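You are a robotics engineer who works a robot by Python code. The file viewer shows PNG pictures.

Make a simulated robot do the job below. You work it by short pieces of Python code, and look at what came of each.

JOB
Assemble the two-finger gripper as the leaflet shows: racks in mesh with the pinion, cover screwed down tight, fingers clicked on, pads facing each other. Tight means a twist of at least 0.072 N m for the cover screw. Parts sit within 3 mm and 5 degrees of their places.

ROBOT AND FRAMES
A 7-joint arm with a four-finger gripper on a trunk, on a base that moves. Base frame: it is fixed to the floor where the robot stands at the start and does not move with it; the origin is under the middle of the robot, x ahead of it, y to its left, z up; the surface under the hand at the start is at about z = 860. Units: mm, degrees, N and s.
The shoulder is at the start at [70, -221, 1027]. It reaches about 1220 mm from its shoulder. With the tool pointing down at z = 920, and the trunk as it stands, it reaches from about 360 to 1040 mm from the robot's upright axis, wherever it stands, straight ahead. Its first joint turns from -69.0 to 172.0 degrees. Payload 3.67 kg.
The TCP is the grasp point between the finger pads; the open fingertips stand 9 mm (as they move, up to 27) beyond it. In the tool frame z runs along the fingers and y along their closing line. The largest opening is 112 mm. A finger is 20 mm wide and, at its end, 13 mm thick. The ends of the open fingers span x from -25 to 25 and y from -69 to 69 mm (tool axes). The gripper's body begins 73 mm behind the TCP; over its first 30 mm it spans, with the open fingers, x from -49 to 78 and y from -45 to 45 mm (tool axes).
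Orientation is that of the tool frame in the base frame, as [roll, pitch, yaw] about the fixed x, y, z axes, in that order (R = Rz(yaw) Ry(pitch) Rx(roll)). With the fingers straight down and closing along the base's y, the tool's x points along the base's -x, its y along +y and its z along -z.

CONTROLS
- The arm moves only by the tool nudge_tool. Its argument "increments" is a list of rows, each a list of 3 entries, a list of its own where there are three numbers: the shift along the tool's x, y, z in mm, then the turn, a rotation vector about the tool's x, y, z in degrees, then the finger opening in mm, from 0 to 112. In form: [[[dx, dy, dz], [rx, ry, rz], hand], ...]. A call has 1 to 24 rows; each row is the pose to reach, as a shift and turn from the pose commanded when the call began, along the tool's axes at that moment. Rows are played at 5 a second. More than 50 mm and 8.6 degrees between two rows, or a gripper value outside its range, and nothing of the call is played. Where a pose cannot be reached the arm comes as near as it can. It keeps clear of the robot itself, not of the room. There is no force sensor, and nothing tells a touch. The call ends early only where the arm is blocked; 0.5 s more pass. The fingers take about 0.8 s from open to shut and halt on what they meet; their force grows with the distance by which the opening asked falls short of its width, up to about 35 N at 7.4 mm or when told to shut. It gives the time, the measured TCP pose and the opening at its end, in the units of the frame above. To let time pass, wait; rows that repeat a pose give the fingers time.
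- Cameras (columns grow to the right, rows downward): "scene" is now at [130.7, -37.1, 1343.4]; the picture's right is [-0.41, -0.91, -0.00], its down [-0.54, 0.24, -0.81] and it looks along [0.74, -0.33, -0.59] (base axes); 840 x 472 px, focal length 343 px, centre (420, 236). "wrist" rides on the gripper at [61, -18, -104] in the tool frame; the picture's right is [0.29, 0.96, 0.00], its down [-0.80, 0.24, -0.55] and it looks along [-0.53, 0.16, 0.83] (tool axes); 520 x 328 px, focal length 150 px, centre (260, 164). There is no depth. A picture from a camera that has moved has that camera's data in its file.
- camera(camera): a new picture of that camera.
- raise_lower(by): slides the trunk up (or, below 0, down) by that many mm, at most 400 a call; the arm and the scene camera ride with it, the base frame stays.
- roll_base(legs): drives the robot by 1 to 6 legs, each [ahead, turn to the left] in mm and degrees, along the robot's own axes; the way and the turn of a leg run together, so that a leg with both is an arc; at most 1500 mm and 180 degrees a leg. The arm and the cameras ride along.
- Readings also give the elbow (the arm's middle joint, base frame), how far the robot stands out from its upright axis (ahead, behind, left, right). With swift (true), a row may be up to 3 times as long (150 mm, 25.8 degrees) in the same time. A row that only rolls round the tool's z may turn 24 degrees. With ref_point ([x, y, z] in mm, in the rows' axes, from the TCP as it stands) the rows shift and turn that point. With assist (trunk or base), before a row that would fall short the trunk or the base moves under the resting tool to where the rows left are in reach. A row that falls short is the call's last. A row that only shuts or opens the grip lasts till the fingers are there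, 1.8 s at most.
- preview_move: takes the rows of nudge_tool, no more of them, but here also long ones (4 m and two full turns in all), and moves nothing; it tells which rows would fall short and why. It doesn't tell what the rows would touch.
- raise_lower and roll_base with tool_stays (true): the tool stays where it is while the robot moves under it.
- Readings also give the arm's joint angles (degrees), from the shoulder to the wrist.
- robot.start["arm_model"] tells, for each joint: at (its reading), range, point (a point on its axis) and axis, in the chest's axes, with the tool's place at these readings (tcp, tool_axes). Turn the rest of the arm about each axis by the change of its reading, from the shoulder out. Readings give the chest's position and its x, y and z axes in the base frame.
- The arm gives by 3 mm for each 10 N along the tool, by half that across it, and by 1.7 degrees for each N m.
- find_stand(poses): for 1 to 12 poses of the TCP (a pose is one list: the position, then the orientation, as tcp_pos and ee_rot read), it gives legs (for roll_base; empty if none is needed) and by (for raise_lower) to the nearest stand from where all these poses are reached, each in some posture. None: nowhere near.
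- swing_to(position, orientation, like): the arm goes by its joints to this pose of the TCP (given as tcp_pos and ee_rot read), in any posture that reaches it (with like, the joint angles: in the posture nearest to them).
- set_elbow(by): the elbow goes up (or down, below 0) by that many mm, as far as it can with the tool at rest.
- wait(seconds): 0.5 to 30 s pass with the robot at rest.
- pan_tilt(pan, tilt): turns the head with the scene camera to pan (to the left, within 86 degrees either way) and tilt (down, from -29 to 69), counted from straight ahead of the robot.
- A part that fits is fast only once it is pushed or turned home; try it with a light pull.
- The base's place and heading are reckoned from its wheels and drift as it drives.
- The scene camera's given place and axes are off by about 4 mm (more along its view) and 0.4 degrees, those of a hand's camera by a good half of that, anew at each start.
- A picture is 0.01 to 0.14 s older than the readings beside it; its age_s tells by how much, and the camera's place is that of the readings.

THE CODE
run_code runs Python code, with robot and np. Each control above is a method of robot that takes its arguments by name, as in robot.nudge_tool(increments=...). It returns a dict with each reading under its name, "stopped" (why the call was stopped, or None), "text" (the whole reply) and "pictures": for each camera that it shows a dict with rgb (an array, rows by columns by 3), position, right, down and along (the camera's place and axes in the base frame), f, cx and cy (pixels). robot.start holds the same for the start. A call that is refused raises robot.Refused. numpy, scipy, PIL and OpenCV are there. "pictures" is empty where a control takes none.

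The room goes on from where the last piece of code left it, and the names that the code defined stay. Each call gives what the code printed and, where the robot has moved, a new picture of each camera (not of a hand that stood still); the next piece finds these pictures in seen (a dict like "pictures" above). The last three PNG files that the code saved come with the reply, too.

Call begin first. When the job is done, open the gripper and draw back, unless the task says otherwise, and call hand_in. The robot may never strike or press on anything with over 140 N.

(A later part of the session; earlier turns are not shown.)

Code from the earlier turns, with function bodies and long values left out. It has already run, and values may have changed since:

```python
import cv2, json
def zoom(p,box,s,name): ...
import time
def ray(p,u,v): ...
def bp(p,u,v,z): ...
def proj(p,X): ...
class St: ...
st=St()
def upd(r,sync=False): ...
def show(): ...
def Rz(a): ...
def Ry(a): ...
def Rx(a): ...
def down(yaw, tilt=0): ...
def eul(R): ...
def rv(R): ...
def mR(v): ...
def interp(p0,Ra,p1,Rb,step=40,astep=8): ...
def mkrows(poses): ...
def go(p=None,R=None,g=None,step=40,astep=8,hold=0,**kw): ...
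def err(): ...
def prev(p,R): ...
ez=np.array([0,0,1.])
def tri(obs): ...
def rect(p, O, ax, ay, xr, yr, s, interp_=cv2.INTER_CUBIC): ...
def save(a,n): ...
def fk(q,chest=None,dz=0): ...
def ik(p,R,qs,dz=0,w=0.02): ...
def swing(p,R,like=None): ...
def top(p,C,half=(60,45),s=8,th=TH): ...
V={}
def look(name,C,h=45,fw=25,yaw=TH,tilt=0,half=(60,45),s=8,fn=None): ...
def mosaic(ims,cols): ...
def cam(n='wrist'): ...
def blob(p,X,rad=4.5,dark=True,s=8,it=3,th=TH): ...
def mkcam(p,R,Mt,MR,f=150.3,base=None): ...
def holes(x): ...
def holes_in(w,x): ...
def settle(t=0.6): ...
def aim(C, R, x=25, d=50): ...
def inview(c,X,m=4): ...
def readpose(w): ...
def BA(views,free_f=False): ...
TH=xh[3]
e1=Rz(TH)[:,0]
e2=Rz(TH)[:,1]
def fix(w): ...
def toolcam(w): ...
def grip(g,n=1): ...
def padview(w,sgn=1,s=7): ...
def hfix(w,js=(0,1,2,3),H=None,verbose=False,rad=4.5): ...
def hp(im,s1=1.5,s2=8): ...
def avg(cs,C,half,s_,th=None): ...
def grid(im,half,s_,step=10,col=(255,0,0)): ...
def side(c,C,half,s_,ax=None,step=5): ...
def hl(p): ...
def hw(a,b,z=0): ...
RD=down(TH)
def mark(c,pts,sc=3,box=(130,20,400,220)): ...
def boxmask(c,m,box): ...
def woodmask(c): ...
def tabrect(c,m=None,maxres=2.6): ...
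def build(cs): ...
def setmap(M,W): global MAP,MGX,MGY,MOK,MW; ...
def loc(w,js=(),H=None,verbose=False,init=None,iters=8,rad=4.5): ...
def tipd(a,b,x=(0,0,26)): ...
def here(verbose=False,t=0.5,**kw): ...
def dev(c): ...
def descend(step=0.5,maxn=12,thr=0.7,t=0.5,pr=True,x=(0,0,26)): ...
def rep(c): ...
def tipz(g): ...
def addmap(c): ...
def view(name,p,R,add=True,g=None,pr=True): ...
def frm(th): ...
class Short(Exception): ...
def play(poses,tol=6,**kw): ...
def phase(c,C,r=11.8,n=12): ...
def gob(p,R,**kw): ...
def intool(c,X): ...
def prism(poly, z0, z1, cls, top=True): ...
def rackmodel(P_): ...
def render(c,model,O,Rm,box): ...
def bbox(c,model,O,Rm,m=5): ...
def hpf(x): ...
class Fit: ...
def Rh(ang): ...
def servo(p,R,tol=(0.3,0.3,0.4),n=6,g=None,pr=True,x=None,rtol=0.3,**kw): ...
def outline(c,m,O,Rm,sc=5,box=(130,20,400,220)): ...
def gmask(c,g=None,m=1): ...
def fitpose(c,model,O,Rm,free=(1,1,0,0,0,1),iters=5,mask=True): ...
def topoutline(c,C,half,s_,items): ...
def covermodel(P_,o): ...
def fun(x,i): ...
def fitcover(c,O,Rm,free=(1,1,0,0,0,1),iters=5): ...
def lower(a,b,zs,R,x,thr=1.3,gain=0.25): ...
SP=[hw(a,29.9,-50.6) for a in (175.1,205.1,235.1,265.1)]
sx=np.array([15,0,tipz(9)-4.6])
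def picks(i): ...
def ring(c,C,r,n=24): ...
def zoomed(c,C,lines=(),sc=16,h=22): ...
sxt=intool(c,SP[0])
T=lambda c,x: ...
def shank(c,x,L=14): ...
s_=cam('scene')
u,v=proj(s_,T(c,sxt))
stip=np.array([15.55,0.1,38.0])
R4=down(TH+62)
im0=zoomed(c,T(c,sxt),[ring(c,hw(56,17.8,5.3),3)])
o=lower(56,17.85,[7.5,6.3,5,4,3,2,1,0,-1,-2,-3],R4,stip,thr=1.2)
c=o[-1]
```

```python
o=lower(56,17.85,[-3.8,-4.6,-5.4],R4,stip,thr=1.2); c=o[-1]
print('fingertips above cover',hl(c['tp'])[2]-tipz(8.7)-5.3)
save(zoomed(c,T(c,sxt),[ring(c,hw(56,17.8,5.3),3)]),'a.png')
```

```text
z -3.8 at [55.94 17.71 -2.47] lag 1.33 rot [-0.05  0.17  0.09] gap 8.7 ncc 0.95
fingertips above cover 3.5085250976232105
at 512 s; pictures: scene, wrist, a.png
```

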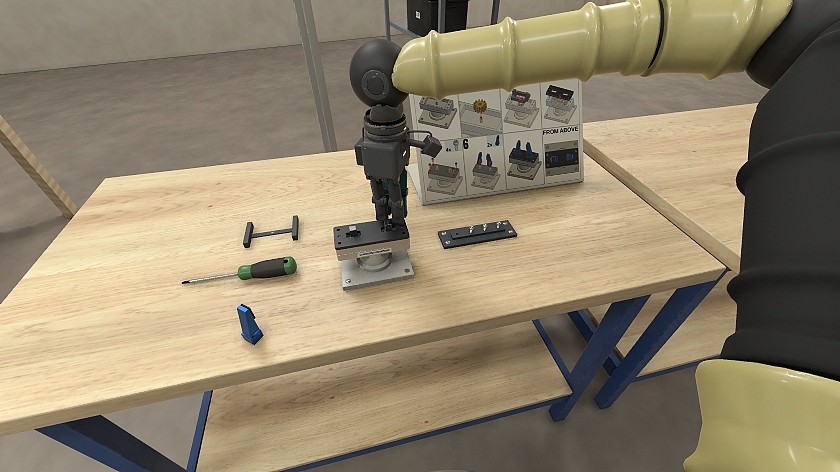

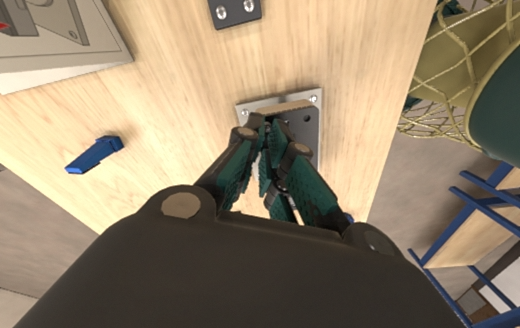

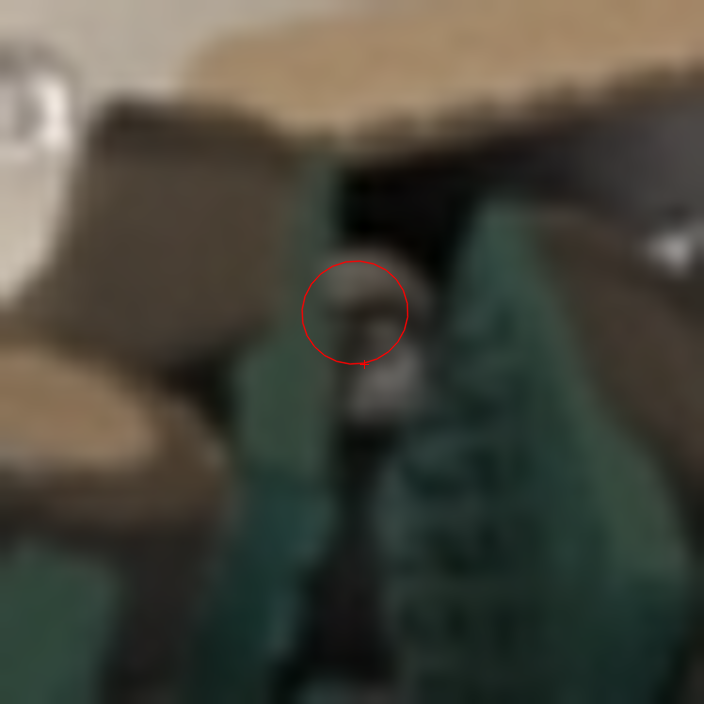

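```python
def arc(a,b,z0,z1,psi0,psi1,x,g=None,astep=8):
    n=int(np.ceil(abs(psi1-psi0)/astep)); g=st.g if g is None else g; poses=[]
    for i in range(1,n+1):
        R=down(TH+psi0+(psi1-psi0)*i/n); poses.append((hw(a,b,z0+(z1-z0)*i/n)-R@x-st.b,mR(-st.bR)@R,g))
    return play(poses)
def state(tag,x,psi,z):
    c=here(); q=hl(c['tp']+c['tR']@x); print(tag,'psi',psi,'at',q,'lag %.2f'%(q[2]-z),'rot',Rz(TH-90).T@rv(c['tR']@down(TH+psi).T),'gap',st.gap,'ncc %.2f'%c['ncc'],'q7',c['q'][6]); return c,q
psi=62; z=-3.6; ims=[]
for p1 in (22,-18,-58,-95):
    arc(55.95,17.8,z,z-0.09,psi,p1,stip); z-=0.09; psi=p1; c,q=state('turn',stip,psi,z); ims.append(zoomed(c,T(c,sxt),sc=8))
save(np.hstack(ims),'a.png')
```

```text
turn psi 22 at [55.93 17.78 -2.53] lag 1.16 rot [-0.11  0.19  0.25] gap 8.7 ncc 0.96 q7 45.1
turn psi -18 at [55.93 17.92 -2.6 ] lag 1.18 rot [-0.06  0.16  0.07] gap 8.7 ncc 0.97 q7 82.3
turn psi -58 at [55.89 18.13 -2.76] lag 1.11 rot [ 0.11  0.33 -0.17] gap 8.7 ncc 0.97 q7 119.7
turn psi -95 at [56.05 18.15 -2.83] lag 1.13 rot [ 0.01  0.27 -0.29] gap 8.7 ncc 0.95 q7 153.9
at 519 s; pictures: scene, wrist, a.png
```

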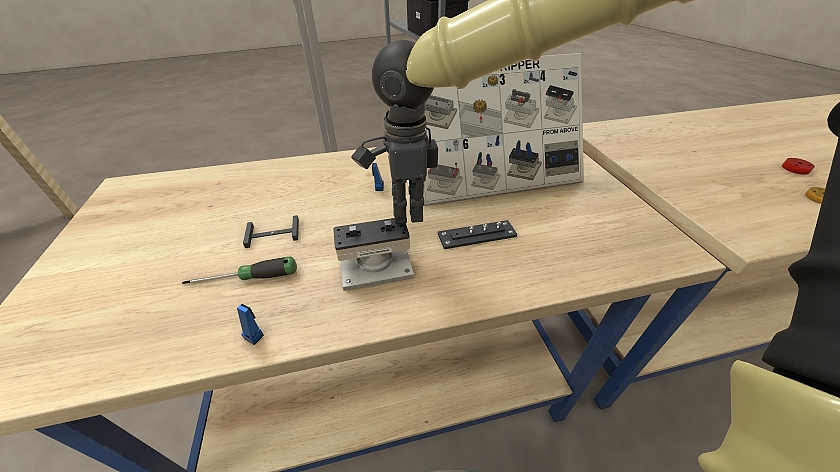

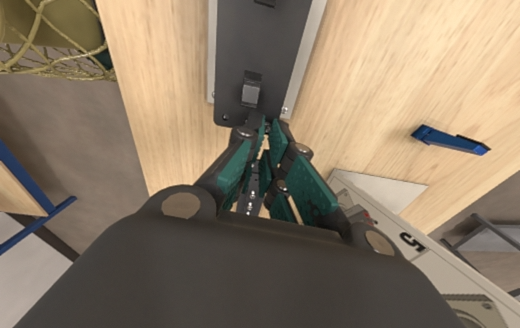

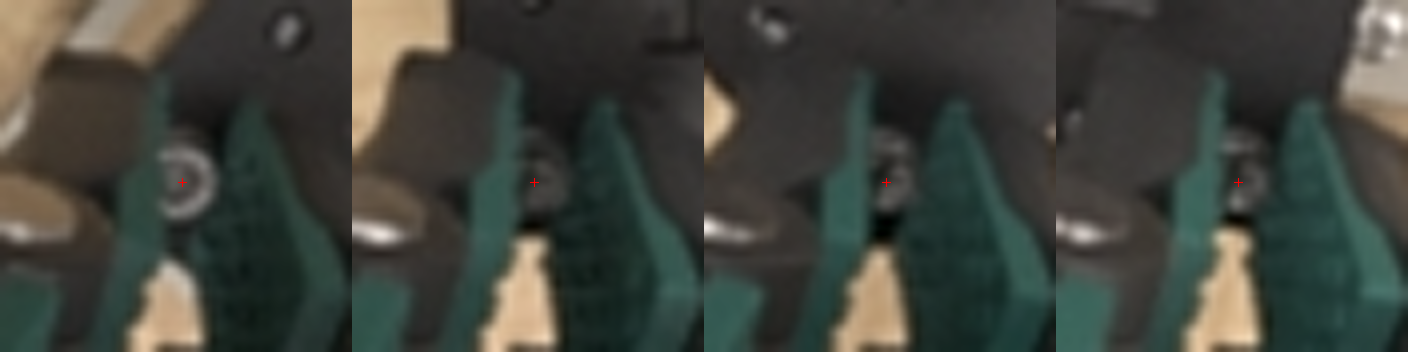

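```python
R=down(TH+psi); gob(hw(56,18,-1.0)-R@stip,R); c,q=state('pull',stip,psi,-1.0)
gob(hw(56,18,-2.85)-R@stip,R); c,q=state('neutral',stip,psi,-2.85)
grip(14); c,q=state('open',stip,psi,-2.85)
save(zoomed(c,T(c,sxt),[ring(c,hw(56,18,-2.83+15.75),4.5)]),'a.png')
```

```text
pull psi -95 at [56.13 18.13 -2.8 ] lag -1.80 rot [-0.07  0.13 -0.27] gap 8.7 ncc 0.95 q7 153.8
neutral psi -95 at [56.13 18.13 -2.8 ] lag 0.05 rot [-0.06  0.06 -0.12] gap 8.7 ncc 0.96 q7 154.0
open psi -95 at [56.33 18.28 -3.03] lag -0.18 rot [-0.07  0.07 -0.12] gap 14.0 ncc 0.96 q7 154.0
at 522 s; pictures: scene, wrist, a.png
```

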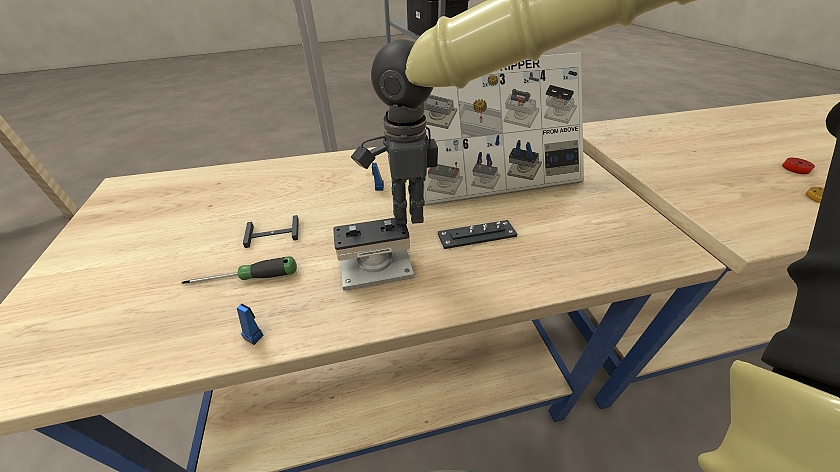

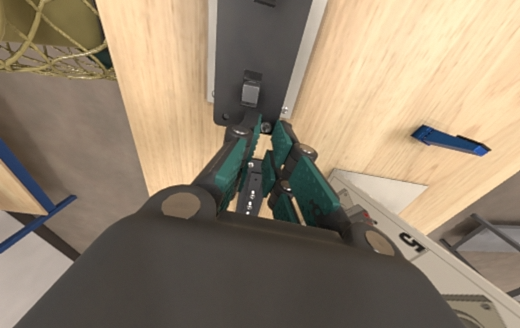

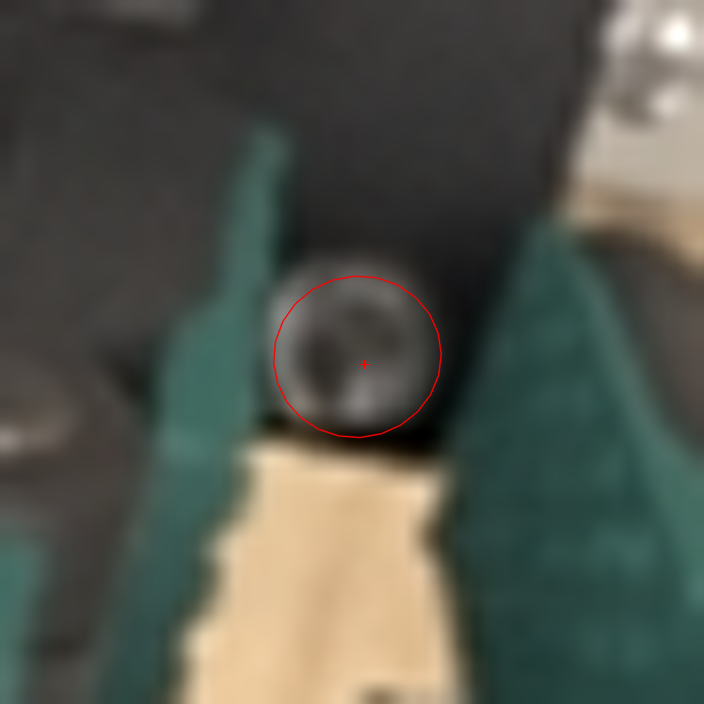

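```python
CT=5.3; xf=np.array([15,0,tipz(8.7)])
def pose_f(a,b,z,psi): R=down(TH+psi); return hw(a,b,z)-R@xf,R
def meas(psi):
    c=here(); q=hl(c['tp']+c['tR']@xf); return c,q,rv(c['tR']@down(TH+psi).T)[2]
def back(a,b,zf,psi_from,psi_to):
    # open fingers: up, roll back, down
    p0=st.cp+ez*18; play([(st.cp+ez*9,st.cR,st.g),(p0,st.cR,st.g)])
    arc(a,b,zf+18,zf+18,psi_from,psi_to,xf,astep=8.4)
def place(a,b,zf,psi,tolz=(-0.35,0.5)):
    p,R=pose_f(a,b,zf+5.5,psi); gob(p,R,step=8); c,q,_=meas(psi); e=q-[a,b,zf+5.5]
    st.b=st.b+0.5*(-e2*e[0]+e1*e[1]+ez*e[2])
    assert abs(e).max()<2.2,e
    for k in range(6):
        p,R=pose_f(a,b,zf,psi); gob(p,R,step=3); c,q,_=meas(psi); e=q-[a,b,zf]
        if abs(e[:2]).max()<0.7 and tolz[0]<e[2]<tolz[1]: return c,q
        assert e[2]<2,e
        st.b=st.b+0.5*(-e2*e[0]+e1*e[1]+ez*e[2])
    return c,q
def stroke(S,ask=4.5,parts=1,psi1=None):
    a,b=S['a'],S['b']; psi0=S['p0']; psi1=S['p1'] if psi1 is None else psi1; zf=max(S['top']-4.0,CT+1.1)
    back(a,b,zf,S['psi'],psi0); place(a,b,zf,psi0)
    grip(ask); c,q0,r0=meas(psi0); gap=st.gap; zc=zf; psi=psi0; log=[]
    assert 7.5<gap<9.8,gap
    for k in range(parts):
        p1=psi0+(psi1-psi0)*(k+1)/parts; dz=0.8*(psi-p1)/360
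        arc(a,b,zc,zc-dz,psi,p1,xf); zc-=dz; psi=p1
        c,q1,r1=meas(psi); log.append((round(q0[2]-q1[2],2),round(r1,2)))
    g2=st.gap; grip(14); c,q2,r2=meas(psi); S['psi']=psi; adv=q0[2]-q1[2]; exp=0.8*(psi0-psi1)/360
    S['top']-=exp if adv>0.6*exp else max(adv,0); S['c']=c
    print('tips %.2f adv %.2f of %.2f'%(q0[2]-CT,adv,exp),'spring %.3f deg'%(r1-r2),'gap',gap,g2,'xy',q0[:2],q1[:2],'top %.2f'%(S['top']-CT),log if parts>1 else '')
    return adv/exp,r1-r2
S1=dict(a=56,b=18,p0=45,p1=-95,psi=-95,top=12.9)
t0=time.time()
for k in range(6):
    f,sp=stroke(S1)
    if f<0.4: break
print(time.time()-t0)
c=S1['c']; save(zoomed(c,hw(56,18,S1['top']),[ring(c,hw(56,18,S1['top']),4.5)]),'a.png')
```

```text
tips 3.83 adv 0.34 of 0.31 spring -0.011 deg gap 8.9 8.9 xy [55.72 18.2 ] [56.65 17.96] top 7.29 
tips 3.57 adv 0.35 of 0.31 spring -0.002 deg gap 8.9 8.9 xy [56.06 17.92] [56.21 18.04] top 6.98 
tips 3.02 adv 0.41 of 0.31 spring 0.006 deg gap 8.7 8.7 xy [55.78 18.14] [56.48 18.04] top 6.67 
tips 2.71 adv 0.52 of 0.31 spring -0.016 deg gap 8.9 8.9 xy [55.91 18.03] [56.36 18.02] top 6.36 
tips 2.21 adv 0.43 of 0.31 spring 0.018 deg gap 8.9 8.9 xy [55.9 18.1] [56.28 18.04] top 6.04 
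tips 1.58 adv 0.22 of 0.31 spring 0.001 deg gap 8.8 8.8 xy [55.8  18.18] [56.59 17.99] top 5.73 
121.55001735687256
at 609 s; pictures: scene, wrist, a.png
```

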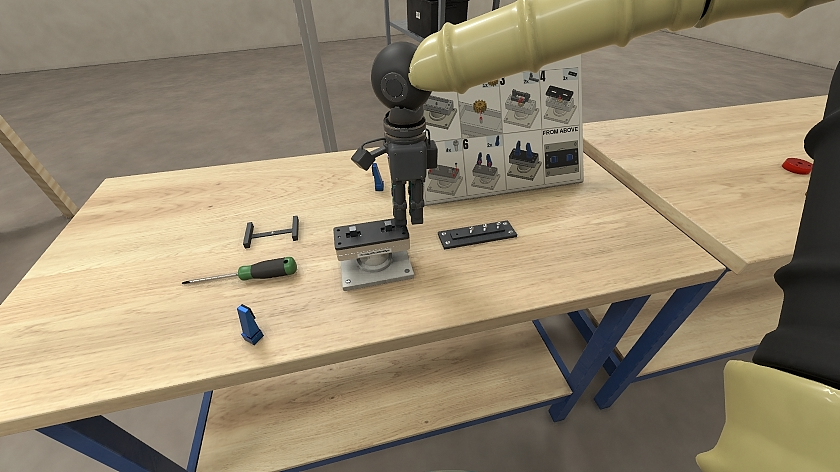

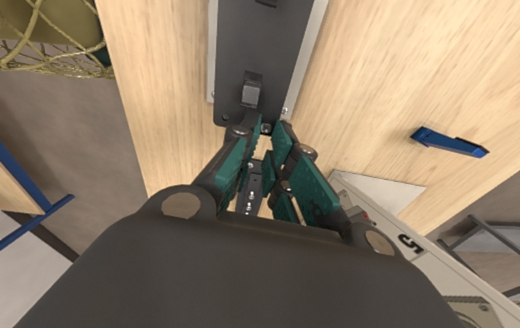

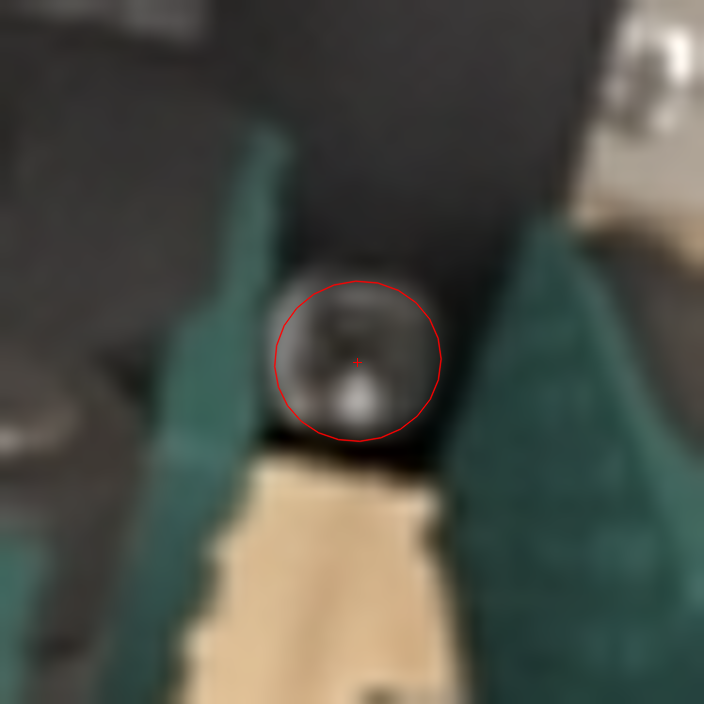

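```python
for k in range(8):
    f,sp=stroke(S1)
    if f<0.3 or abs(sp)>0.05: break
c=S1['c']; save(zoomed(c,hw(56,18,S1['top']),[ring(c,hw(56,18,S1['top']),4.5)]),'a.png')
```

```text
tips 1.12 adv 0.42 of 0.31 spring -0.011 deg gap 8.8 8.8 xy [56.28 17.6 ] [55.93 18.07] top 5.42 
tips 1.14 adv 0.27 of 0.31 spring -0.007 deg gap 8.6 8.6 xy [55.69 18.25] [56.61 17.98] top 5.11 
tips 0.90 adv 0.29 of 0.31 spring -0.003 deg gap 8.7 8.7 xy [55.94 17.94] [56.31 18.03] top 4.80 
tips 0.92 adv 0.08 of 0.31 spring -0.010 deg gap 9.0 9.0 xy [55.91 17.97] [56.   18.02] top 4.72
at 665 s; pictures: scene, wrist, a.png
```

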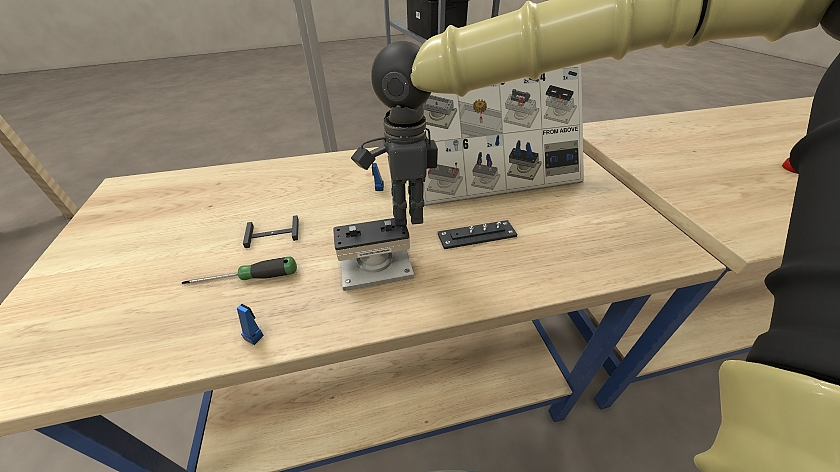

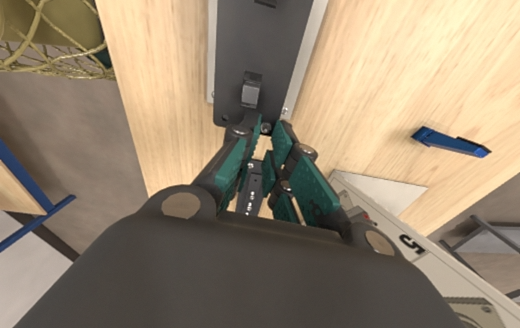

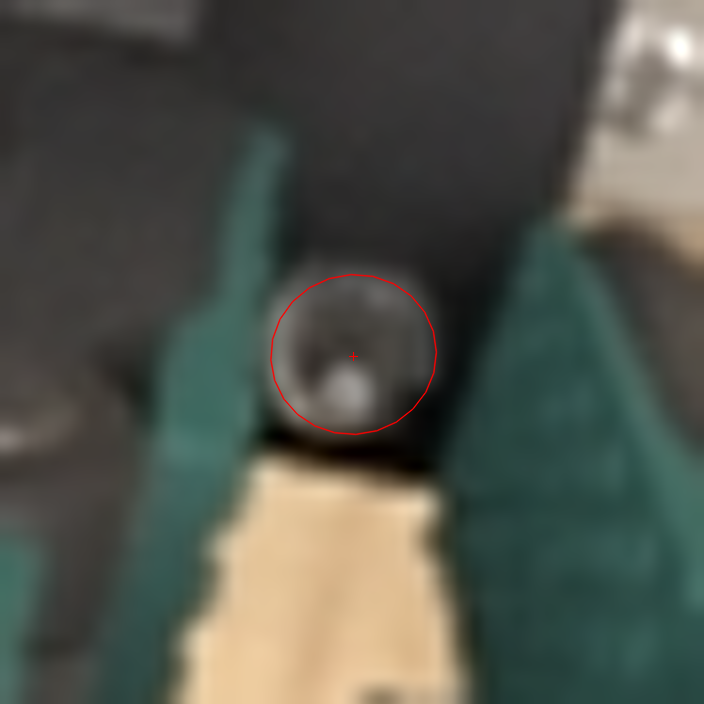

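```python
for k in range(3):
    f,sp=stroke(S1,parts=4)
    if abs(sp)>0.05: break
c=S1['c']; save(zoomed(c,hw(56,18,S1['top']),[ring(c,hw(56,18,S1['top']),4.5)]),'a.png')
```

```text
tips 0.97 adv 0.24 of 0.31 spring -0.004 deg gap 8.8 8.8 xy [56.14 17.78] [57.33 17.95] top 4.41 [(np.float64(0.16), np.float64(-0.03)), (np.float64(0.09), np.float64(0.1)), (np.float64(0.15), np.float64(0.36)), (np.float64(0.24), np.float64(0.2))]
tips 0.98 adv 0.27 of 0.31 spring -0.008 deg gap 8.6 8.6 xy [56.1  17.81] [56.13 18.02] top 4.10 [(np.float64(0.24), np.float64(0.31)), (np.float64(0.23), np.float64(0.14)), (np.float64(0.27), np.float64(0.11)), (np.float64(0.27), np.float64(0.18))]
tips 0.97 adv 0.41 of 0.31 spring 0.012 deg gap 8.8 8.6 xy [56.15 17.79] [57.33 17.95] top 3.78 [(np.float64(0.25), np.float64(0.14)), (np.float64(0.24), np.float64(-0.14)), (np.float64(0.4), np.float64(0.23)), (np.float64(0.41), np.float64(-0.02))]
at 719 s; pictures: scene, wrist, a.png
```

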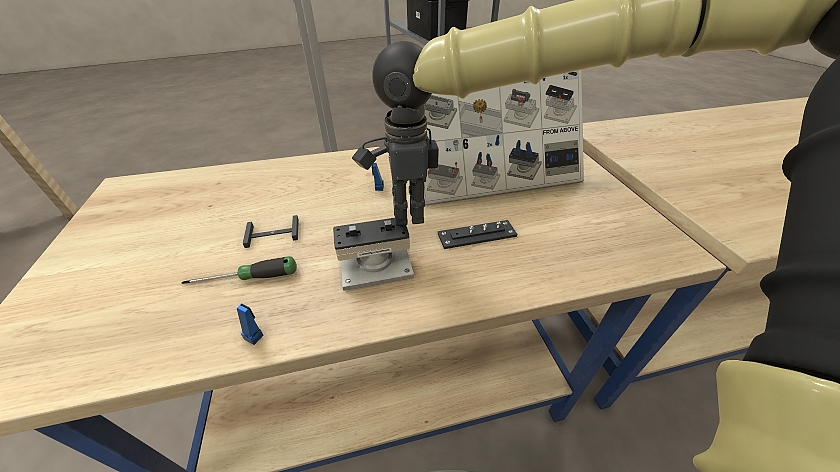

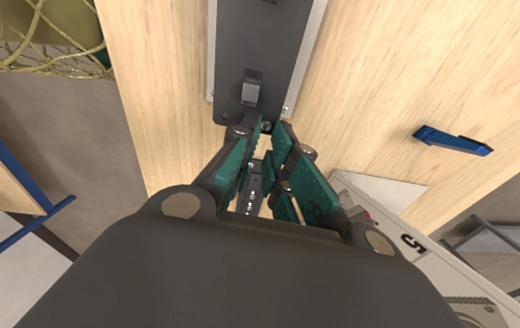

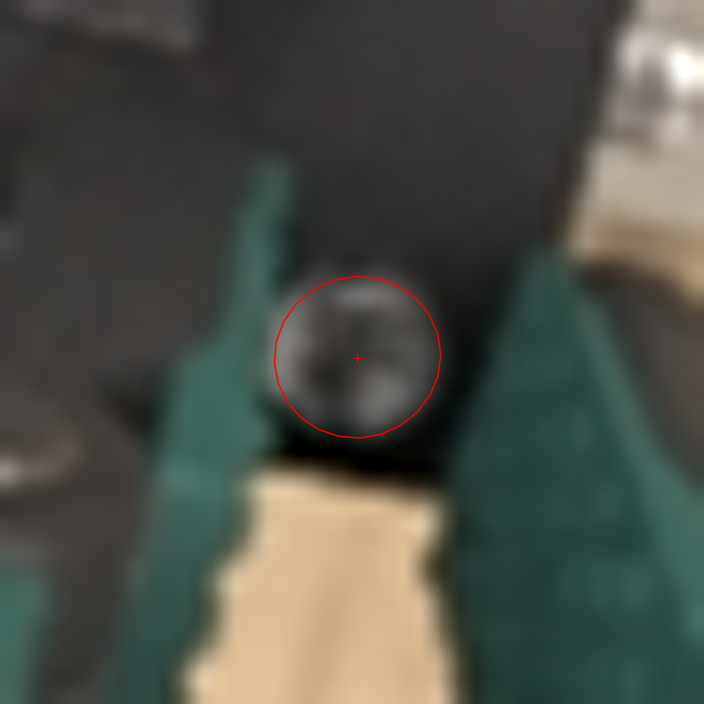

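```python
go(st.cp+ez*40,step=10); go(hw(70,0,90),down(TH),g=112); go(hw(70,0,90),down(TH+80))
V['s1']=[]; C=hw(56,18,8)
for yaw,tilt,x,d in [(90,0,55,30),(90,35,10,35),(90,55,5,30),(60,50,5,30)]:
    R=down(TH+yaw,tilt)
    try: view('s1',aim(C,R,x,d),R,add=False)
    except Short as e: print(e)
cs=V['s1']
save(mosaic([grid(top(cs[0],hw(56,18,10),(10,10),18),(10,10),18,5)]+[side(c,hw(56,18,CT),(10,10),18) for c in cs[1:]],4),'a.png')
```

```text
s1 dev [ 1.58 -3.44 -1.37] [ 0.24  0.02 -0.3 ] d [0.41 0.2  0.03] sd [0.08 0.12 0.06] ncc 0.86 [112.7, 37.1, 83.2, 115.6, -70.9, -88.7, -12.0]
s1 dev [ 0.17 -4.06 -1.03] [ 0.39 -0.29 -0.41] d [-0.64 -0.21  0.22] sd [0.17 0.24 0.13] ncc 0.95 [101.8, 58.5, 92.2, 121.0, -62.9, -66.0, -28.1]
s1 dev [-0.02 -4.43 -1.92] [ 0.2   0.22 -0.22] d [ 0.2   0.24 -0.59] sd [0.21 0.31 0.16] ncc 0.93 [89.7, 65.6, 97.9, 121.9, -51.9, -51.4, -43.2]
s1 dev [ 0.83 -4.3  -2.39] [ 0.35 -0.05 -0.38] d [ 0.41 -0.19  0.08] sd [0.18 0.27 0.1 ] ncc 0.93 [101.4, 67.7, 88.6, 134.6, -89.6, -44.1, 11.5]
at 732 s; pictures: scene, wrist, a.png
```

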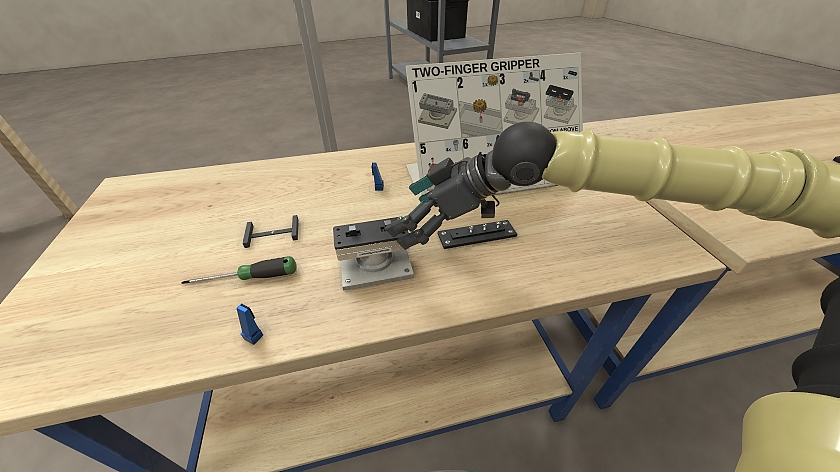

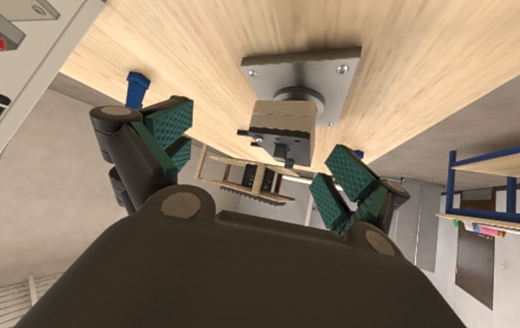

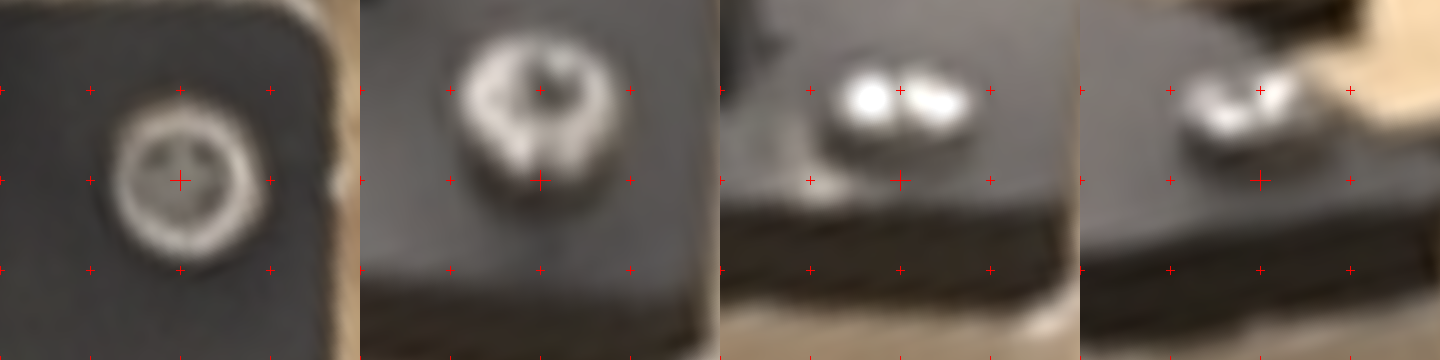

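```python
go(hw(120,-10,95),down(TH+60,10)); go(hw(56,70,70),RD)
def closeup(S,psi=None,zc=-42):
    psi=(0 if S['b']>0 else 180) if psi is None else psi
    R=down(TH+psi); C=hw(S['a'],S['b'],10); p=C-R@np.array([54,-12,zc])
    gob(p+ez*85,R,g=112); gob(p+ez*25,R,step=20); gob(p,R,step=10); c=here()
    gob(p+ez*85,R,step=20)
    return c
c=closeup(S1); print(dev(c),c['ncc']); S1['tops']=[c]
save(np.hstack([top(c,hw(56,18,10),(8,8),35),zoomed(c,hw(56,18,10),sc=10,h=28)]),'a.png'); zoom(c,(130,0,420,200),4,'b.png')
```

```text
(array([ 0.38, -3.42, -0.83]), array([ 0.29, -0.04, -0.46])) 0.88304687
at 741 s; pictures: scene, wrist, a.png, b.png
```

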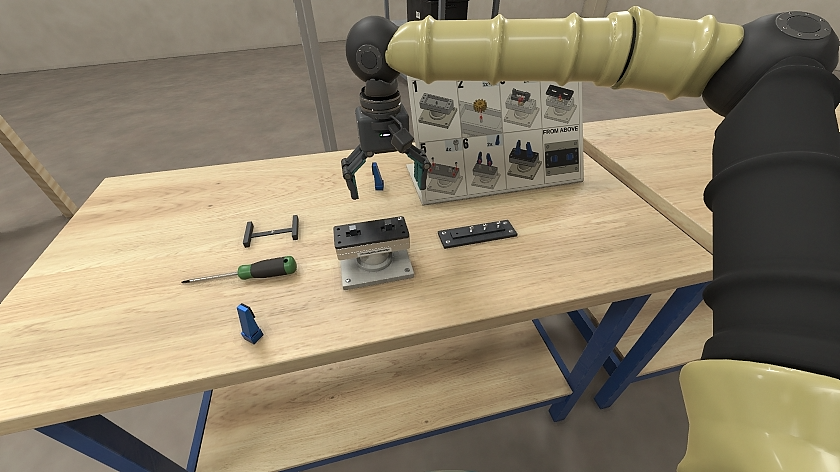

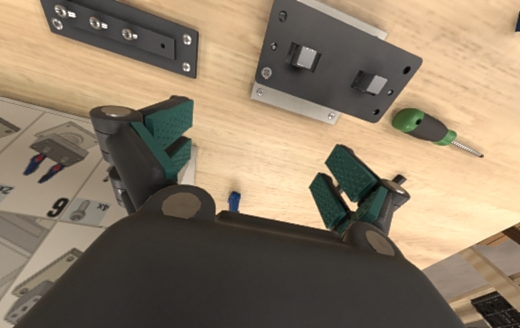

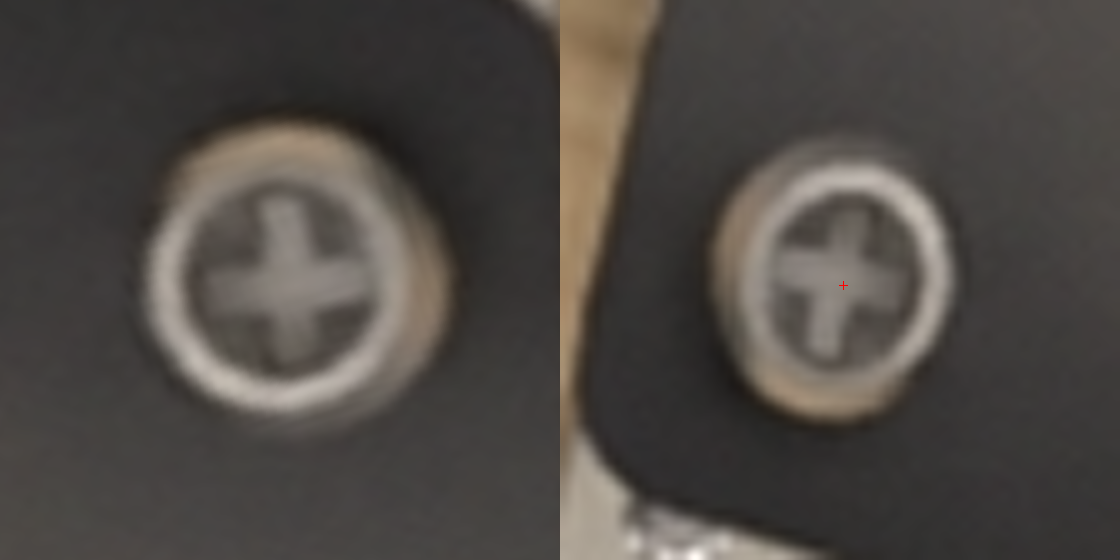

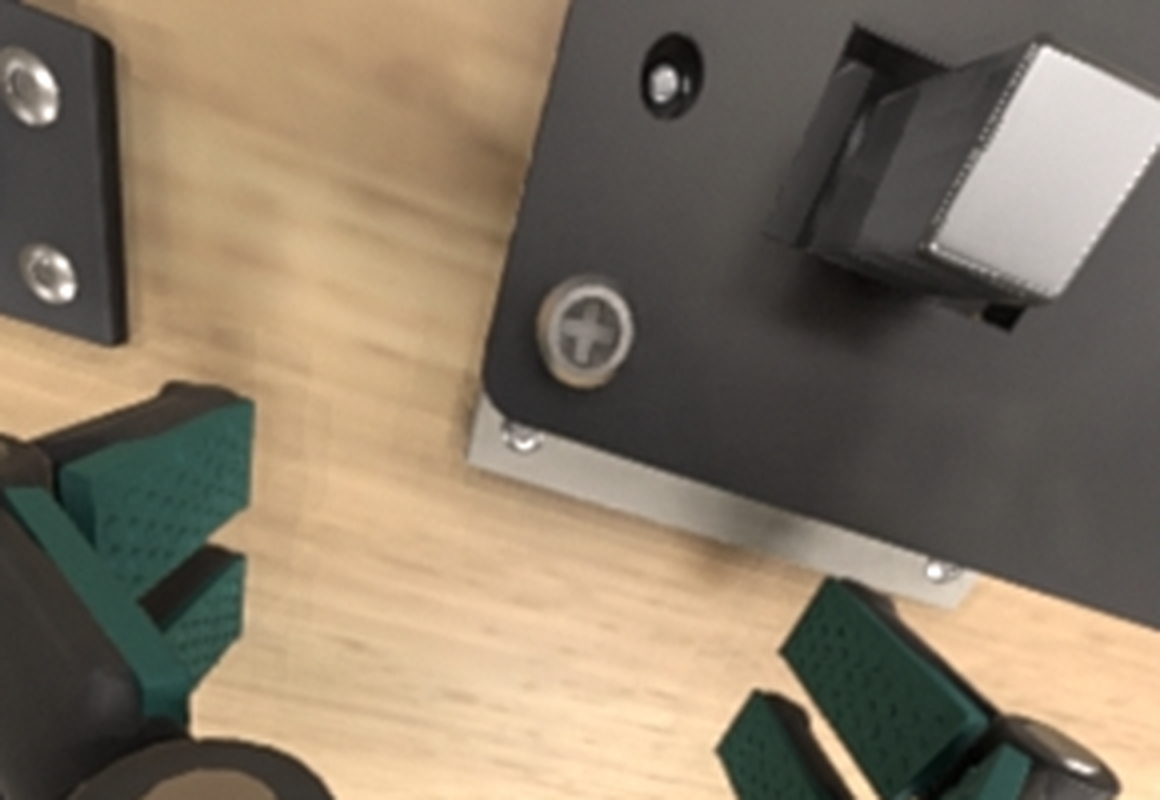

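```python
def cross(c,S,z=9.3):
    s_=20; im=top(c,hw(S['a'],S['b'],z),(6,6),s_).astype(np.float32).mean(2); best=None
    t=np.radians(np.arange(0,360,5.)); rs=np.arange(1.2,2.3,0.15)
    from scipy.ndimage import map_coordinates as mc
    for dx in np.arange(-1,1.01,0.1):
        for dy in np.arange(-1,1.01,0.1):
            v=mc(im,[(6-dy-rs[:,None]*np.sin(t))*s_,(6+dx+rs[:,None]*np.cos(t))*s_],order=1).mean(0); z4=(v*np.exp(4j*t)).mean()
            sc=abs(z4)-0.5*abs((v*np.exp(3j*t)).mean())-0.5*abs((v*np.exp(5j*t)).mean())
            if best is None or sc>best[0]: best=(sc,np.degrees(np.angle(z4))/4,dx,dy)
    return np.round(best,1)
print(cross(c,S1))
def enter(S,psi=None):
    psi=S['p0'] if psi is None else psi
    p,R=pose_f(S['a'],S['b'],45,psi); gob(p,R); grip(14); p,R=pose_f(S['a'],S['b'],CT+14,psi); gob(p,R,step=15); S['psi']=None
def back(a,b,zf,psi_from,psi_to):
    if psi_from is None: return
    p0=st.cp+ez*18; play([(st.cp+ez*9,st.cR,st.g),(p0,st.cR,st.g)])
    arc(a,b,zf+18,zf+18,psi_from,psi_to,xf,astep=8.4)
def leave(): go(st.cp+ez*45,step=12)
enter(S1); stroke(S1,psi1=-15); leave()
c=closeup(S1); S1['tops'].append(c); print(cross(c,S1))
save(np.hstack([top(c,hw(56,18,10),(8,8),25) for c in S1['tops']]),'a.png')
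```

```text
[ 7.8  5.9  0.2 -0.1]
tips 1.09 adv 0.45 of 0.13 spring 0.020 deg gap 9.5 8.8 xy [56.14 17.8 ] [56.06 17.8 ] top 3.65 
t: 752.9
tcp_pos: [747.0, -293.0, 1013.7]
ee_rot: [-179.9, -0.1, 150.5]
finger_gap: 14.0
joint angles: [120.9, 41.5, 77.2, 113.3, -65.7, -88.9, 84.6]
elbow: [446.9, -666.1, 1230.3]
joints allow a turn about the tool's z of: [160.0, -260.0]
trunk travel left (down, up): [-475.0, 365.0]
robot x, y, heading: [161.1, -37.6, -13.9]
stands out: [686.0, 280.0, 300.0, 624.0]
chest position: [159.2, -41.8, 1025.5]
chest axes: [[0.971, -0.239, -0.0002], [0.239, 0.971, 0.0004], [0.0001, -0.0005, 1.0]]
head pan, tilt: [-14.1, 42.0] [-5.78  1.05 -2.04] [-0.13 -0.15 -0.52]
Traceback (most recent call last):
  File "code67", line 21, in <module>
    enter(S1); stroke(S1,psi1=-15); leave()
                                    ~~~~~^^
  File "code67", line 20, in leave
    def leave(): go(st.cp+ez*45,step=12)
                 ~~^^^^^^^^^^^^^^^^^^^^^
  File "code5", line 28, in go
    return play(poses,**kw)
  File "code34", line 16, in play
    raise Short('off')
Short: off
at 753 s; pictures: scene, wrist
```

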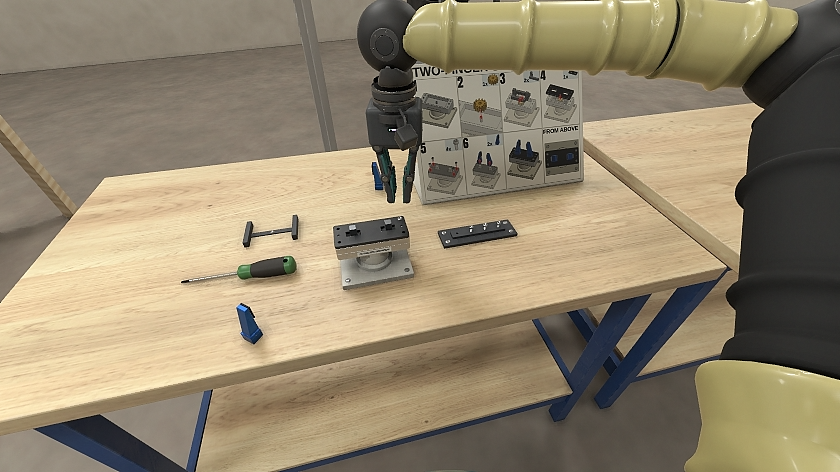

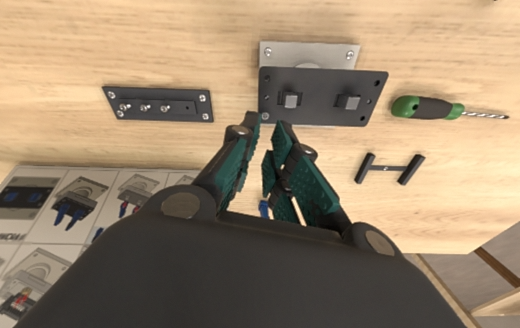

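```python
def rebase():
    st.cp=st.cp+st.b; st.b=np.zeros(3); st.cR=mR(st.bR)@st.cR; st.bR=np.zeros(3)
print(st.b,st.bR); rebase(); c=here(); print(dev(c))
c=closeup(S1); S1['tops'].append(c); print(cross(c,S1))
save(np.hstack([top(c,hw(56,18,10),(8,8),25) for c in S1['tops']]),'a.png')
```

```text
[-3.65  1.18 -1.47] [-0.09 -0.28 -0.43]
(array([ 0.79, -1.26, -0.41]), array([-0.19, -0.12, -0.11]))
[ 5.9  6.7  0.1 -0.3]
at 759 s; pictures: scene, wrist, a.png
```

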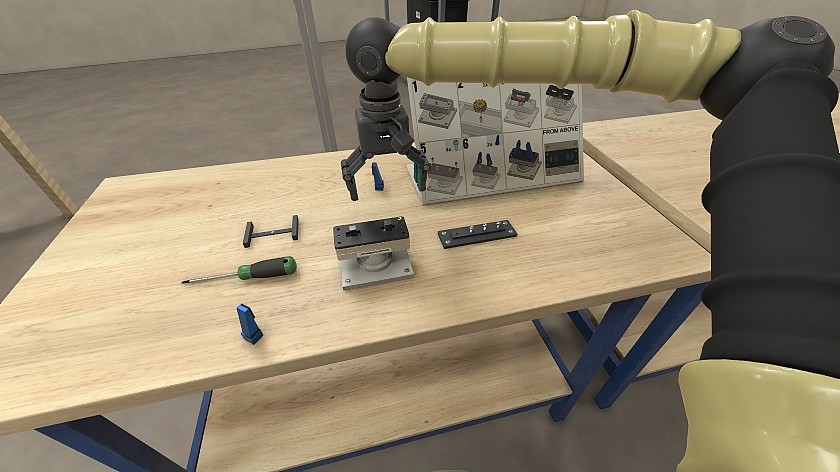

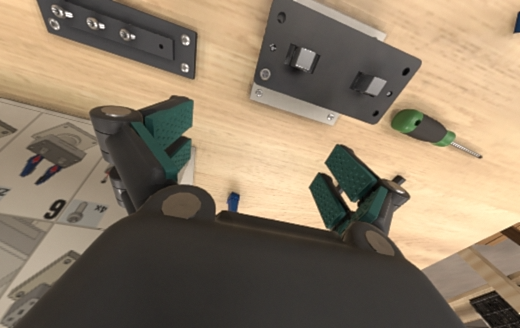

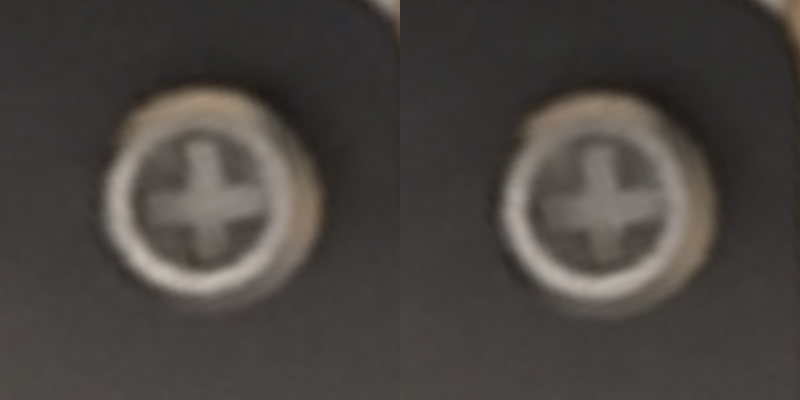

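```python
enter(S1,0); place(56,18,CT+1.1,0)
grip(4.5); c,q0,r0=meas(0); cp0=st.cp.copy(); R0_=c['tR']; print('gap',st.gap,q0)
for d in (1,2,3,4,5):
    play([(cp0+e1*d,st.cR,st.g)],tol=9); c,q,r=meas(0); print(d,'moved',q-q0,'tcp',hl(c['tp']),'rot',Rz(TH-90).T@rv(c['tR']@R0_.T),'gap',st.gap)
    if (q-q0)[1]>1.5: break
settle(3); c,q,r=meas(0); print('after 3 s',q-q0,Rz(TH-90).T@rv(c['tR']@R0_.T))
play([(cp0+e1*(q-q0)[1],st.cR,st.g)]); grip(14); c,q,r=meas(0); print('open',q-q0)
```

```text
gap 8.9 [55.97 18.02  6.31]
1 moved [0.02 0.01 0.01] tcp [55.86 33.11 33.04] rot [-0.01 -0.    0.  ] gap 8.9
2 moved [ 0.06 -0.01 -0.01] tcp [55.9  33.14 32.99] rot [-0.11  0.01  0.02] gap 8.9
3 moved [0.   0.01 0.01] tcp [55.83 33.22 32.97] rot [-0.25  0.    0.05] gap 8.9
4 moved [ 0.06  0.08 -0.  ] tcp [55.9  33.38 32.91] rot [-0.43  0.02  0.05] gap 8.9
5 moved [ 0.04  0.16 -0.01] tcp [55.9  33.54 32.86] rot [-0.6   0.08  0.06] gap 8.9
after 3 s [ 0.03  1.22 -0.02] [-0.57  0.43  0.16]
open [0.26 0.23 0.07]
at 776 s; pictures: scene, wrist
```

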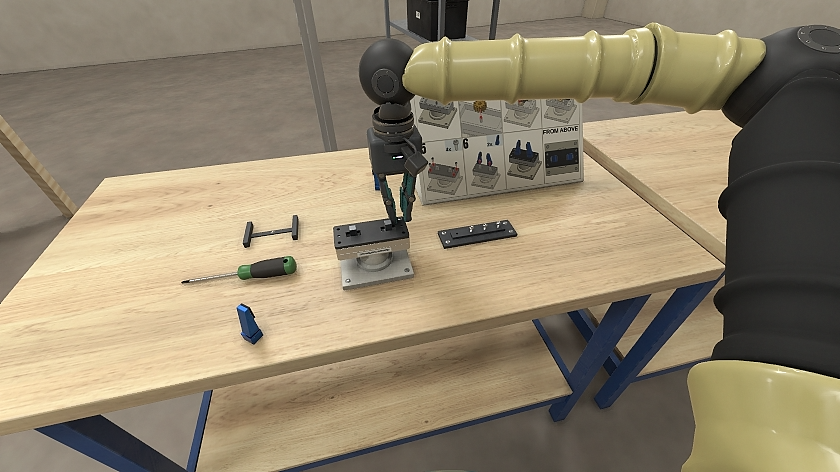

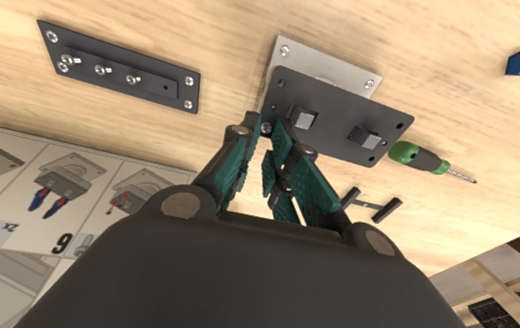

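```python
S1['psi']=0; S1['top']=CT+4.5
stroke(S1,ask=0,psi1=-45); leave()
c=closeup(S1); S1['tops'].append(c); print(cross(c,S1))
enter(S1); stroke(S1,ask=0,psi1=-75); leave()
c=closeup(S1); S1['tops'].append(c); print(cross(c,S1))
save(np.hstack([top(c,hw(56,18,10),(7,7),25) for c in S1['tops']]),'a.png')
```

```text
tips 0.77 adv -0.04 of 0.20 spring -0.008 deg gap 9.1 9.1 xy [55.84 18.09] [56.41 18.46] top 4.50 
[ 9.7  6.7 -0.  -0.3]
tips 0.86 adv 0.19 of 0.27 spring 0.282 deg gap 9.2 8.8 xy [56.07 17.82] [56.11 18.08] top 4.23 
[ 8.5  3.9 -0.  -0.3]
at 817 s; pictures: scene, wrist, a.png
```

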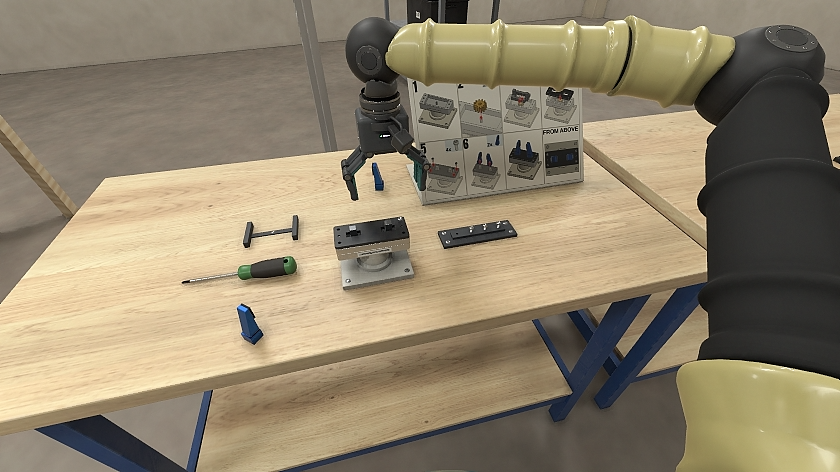

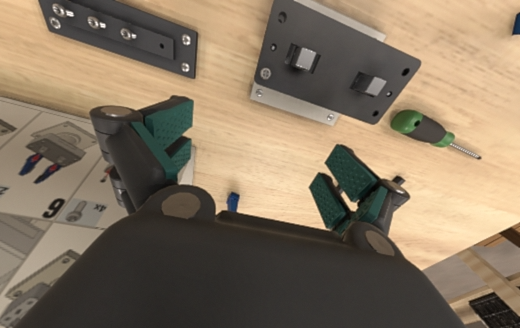

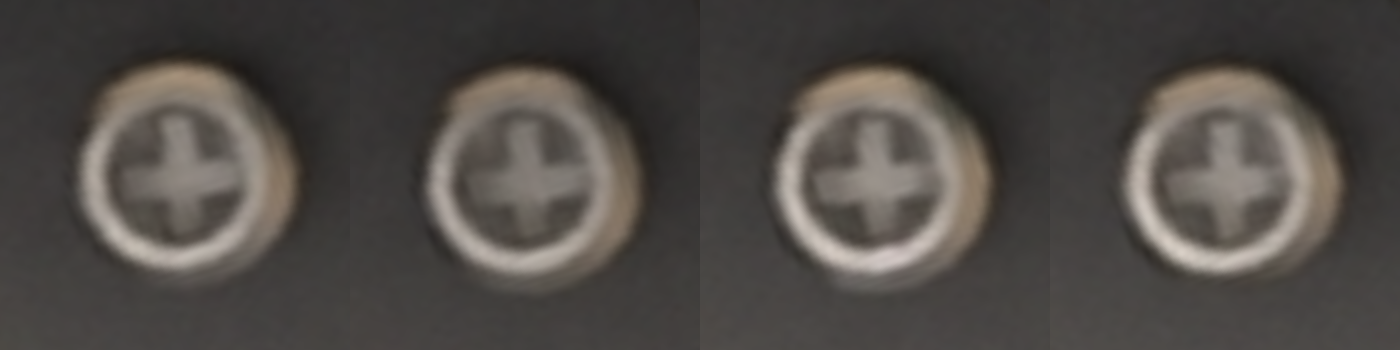

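```python
def twist(S,psi,turn=6,ask=0,n=3):
    a,b=S['a'],S['b']; zf=CT+1.1
    grip(ask); c,q0,r0=meas(psi); gap=st.gap; poses=[]
    for i in range(1,n+1):
        p,R=pose_f(a,b,zf,psi-turn*(1-(1-i/n)**2)); poses.append((p-st.b,mR(-st.bR)@R,st.g))
    play(poses); psi-=turn; c,q1,r1=meas(psi); grip(14); c,q2,r2=meas(psi); S['psi']=psi
    print('psi %.0f gap %.1f lag0 %.2f loaded %.2f free %.2f -> spring %.3f deg = %.3f N m'%(psi,gap,r0,r1,r2,r1-r2,(r1-r2)/1.7),q1-q2)
    return psi,(r1-r2)/1.7
enter(S1,10); place(56,18,CT+1.1,10); psi=10
for k in range(6): psi,tq=twist(S1,psi,turn=8,n=5)
leave()
```

```text
psi 2 gap 8.9 lag0 -0.06 loaded 0.34 free 0.36 -> spring -0.020 deg = -0.012 N m [-0.42 -0.25 -0.14]
psi -6 gap 8.8 lag0 0.35 loaded 0.39 free 0.38 -> spring 0.010 deg = 0.006 N m [-0.42 -0.24 -0.06]
psi -14 gap 8.7 lag0 0.34 loaded 0.16 free 0.15 -> spring 0.008 deg = 0.005 N m [-0.21 -0.05 -0.23]
psi -22 gap 8.6 lag0 0.10 loaded 0.10 free 0.11 -> spring -0.012 deg = -0.007 N m [-0.47 -0.17 -0.26]
psi -30 gap 8.8 lag0 0.08 loaded 0.18 free 0.17 -> spring 0.014 deg = 0.008 N m [-0.64 -0.19 -0.18]
psi -38 gap 8.8 lag0 0.14 loaded 0.25 free 0.24 -> spring 0.009 deg = 0.005 N m [-0.51 -0.28 -0.65]
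at 847 s; pictures: scene, wrist
```

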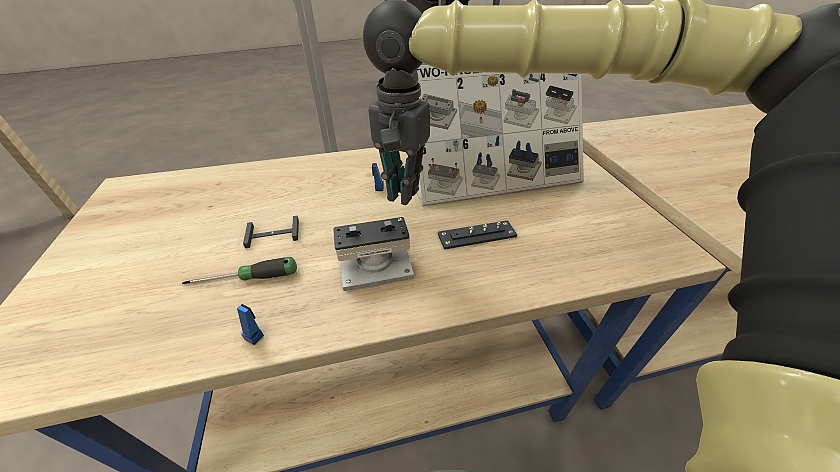

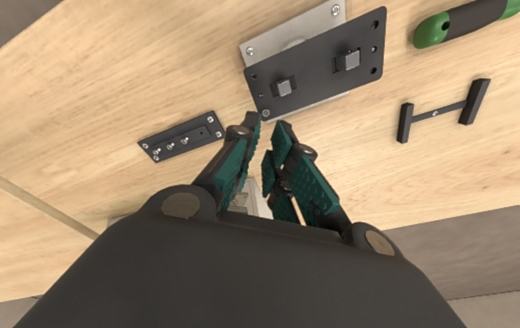

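```python
def fric(S,psi0,ask=0,pull=3.0,steps=4,dpsi=12):
    a,b=S['a'],S['b']; zf=CT+1.0
    grip(ask); c,q,r=meas(psi0); z0=q[2]; psi=psi0
    p,R=pose_f(a,b,zf+pull,psi); gob(p,R); c,q,r=meas(psi); zs=[q[2]]; print('gap',st.gap,'z before pull %.2f after %.2f'%(z0,q[2]))
    for k in range(steps):
        arc(a,b,zf+pull,zf+pull,psi,psi-dpsi,xf,astep=6); psi-=dpsi; c,q,r=meas(psi); zs.append(q[2]); print(psi,'z %.2f'%q[2],q[:2],'gap',st.gap)
        if q[2]-z0>1.4: break
    grip(14); c,q,r=meas(psi); zfree=q[2]; S['psi']=psi; zs=np.array(zs); s_=np.radians(dpsi)*4.3*(len(zs)-1)
    Fz=(zfree-zs.mean())/0.3; ratio=(zs[-1]-zs[0])/s_; Fc=Fz/max(ratio,1e-3)
    print('free z %.2f pull %.1f N, rise/slip %.3f -> friction %.0f N -> twist %.3f N m'%(zfree,Fz,ratio,Fc,Fc*0.0043)); return Fc*0.0043
enter(S1,20); place(56,18,CT+1.0,20); fric(S1,20); leave()
c=closeup(S1); S1['tops'].append(c); print(cross(c,S1))
```

```text
gap 8.6 z before pull 6.20 after 6.22
8 z 6.59 [55.98 18.32] gap 8.6
-4 z 6.84 [55.99 18.44] gap 8.6
-16 z 7.03 [56.33 18.93] gap 8.6
-28 z 7.46 [56.45 18.76] gap 8.6
free z 9.41 pull 8.6 N, rise/slip 0.343 -> friction 25 N -> twist 0.108 N m
[ 8.1  7.8  0.4 -0.1]
at 868 s; pictures: scene, wrist
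```

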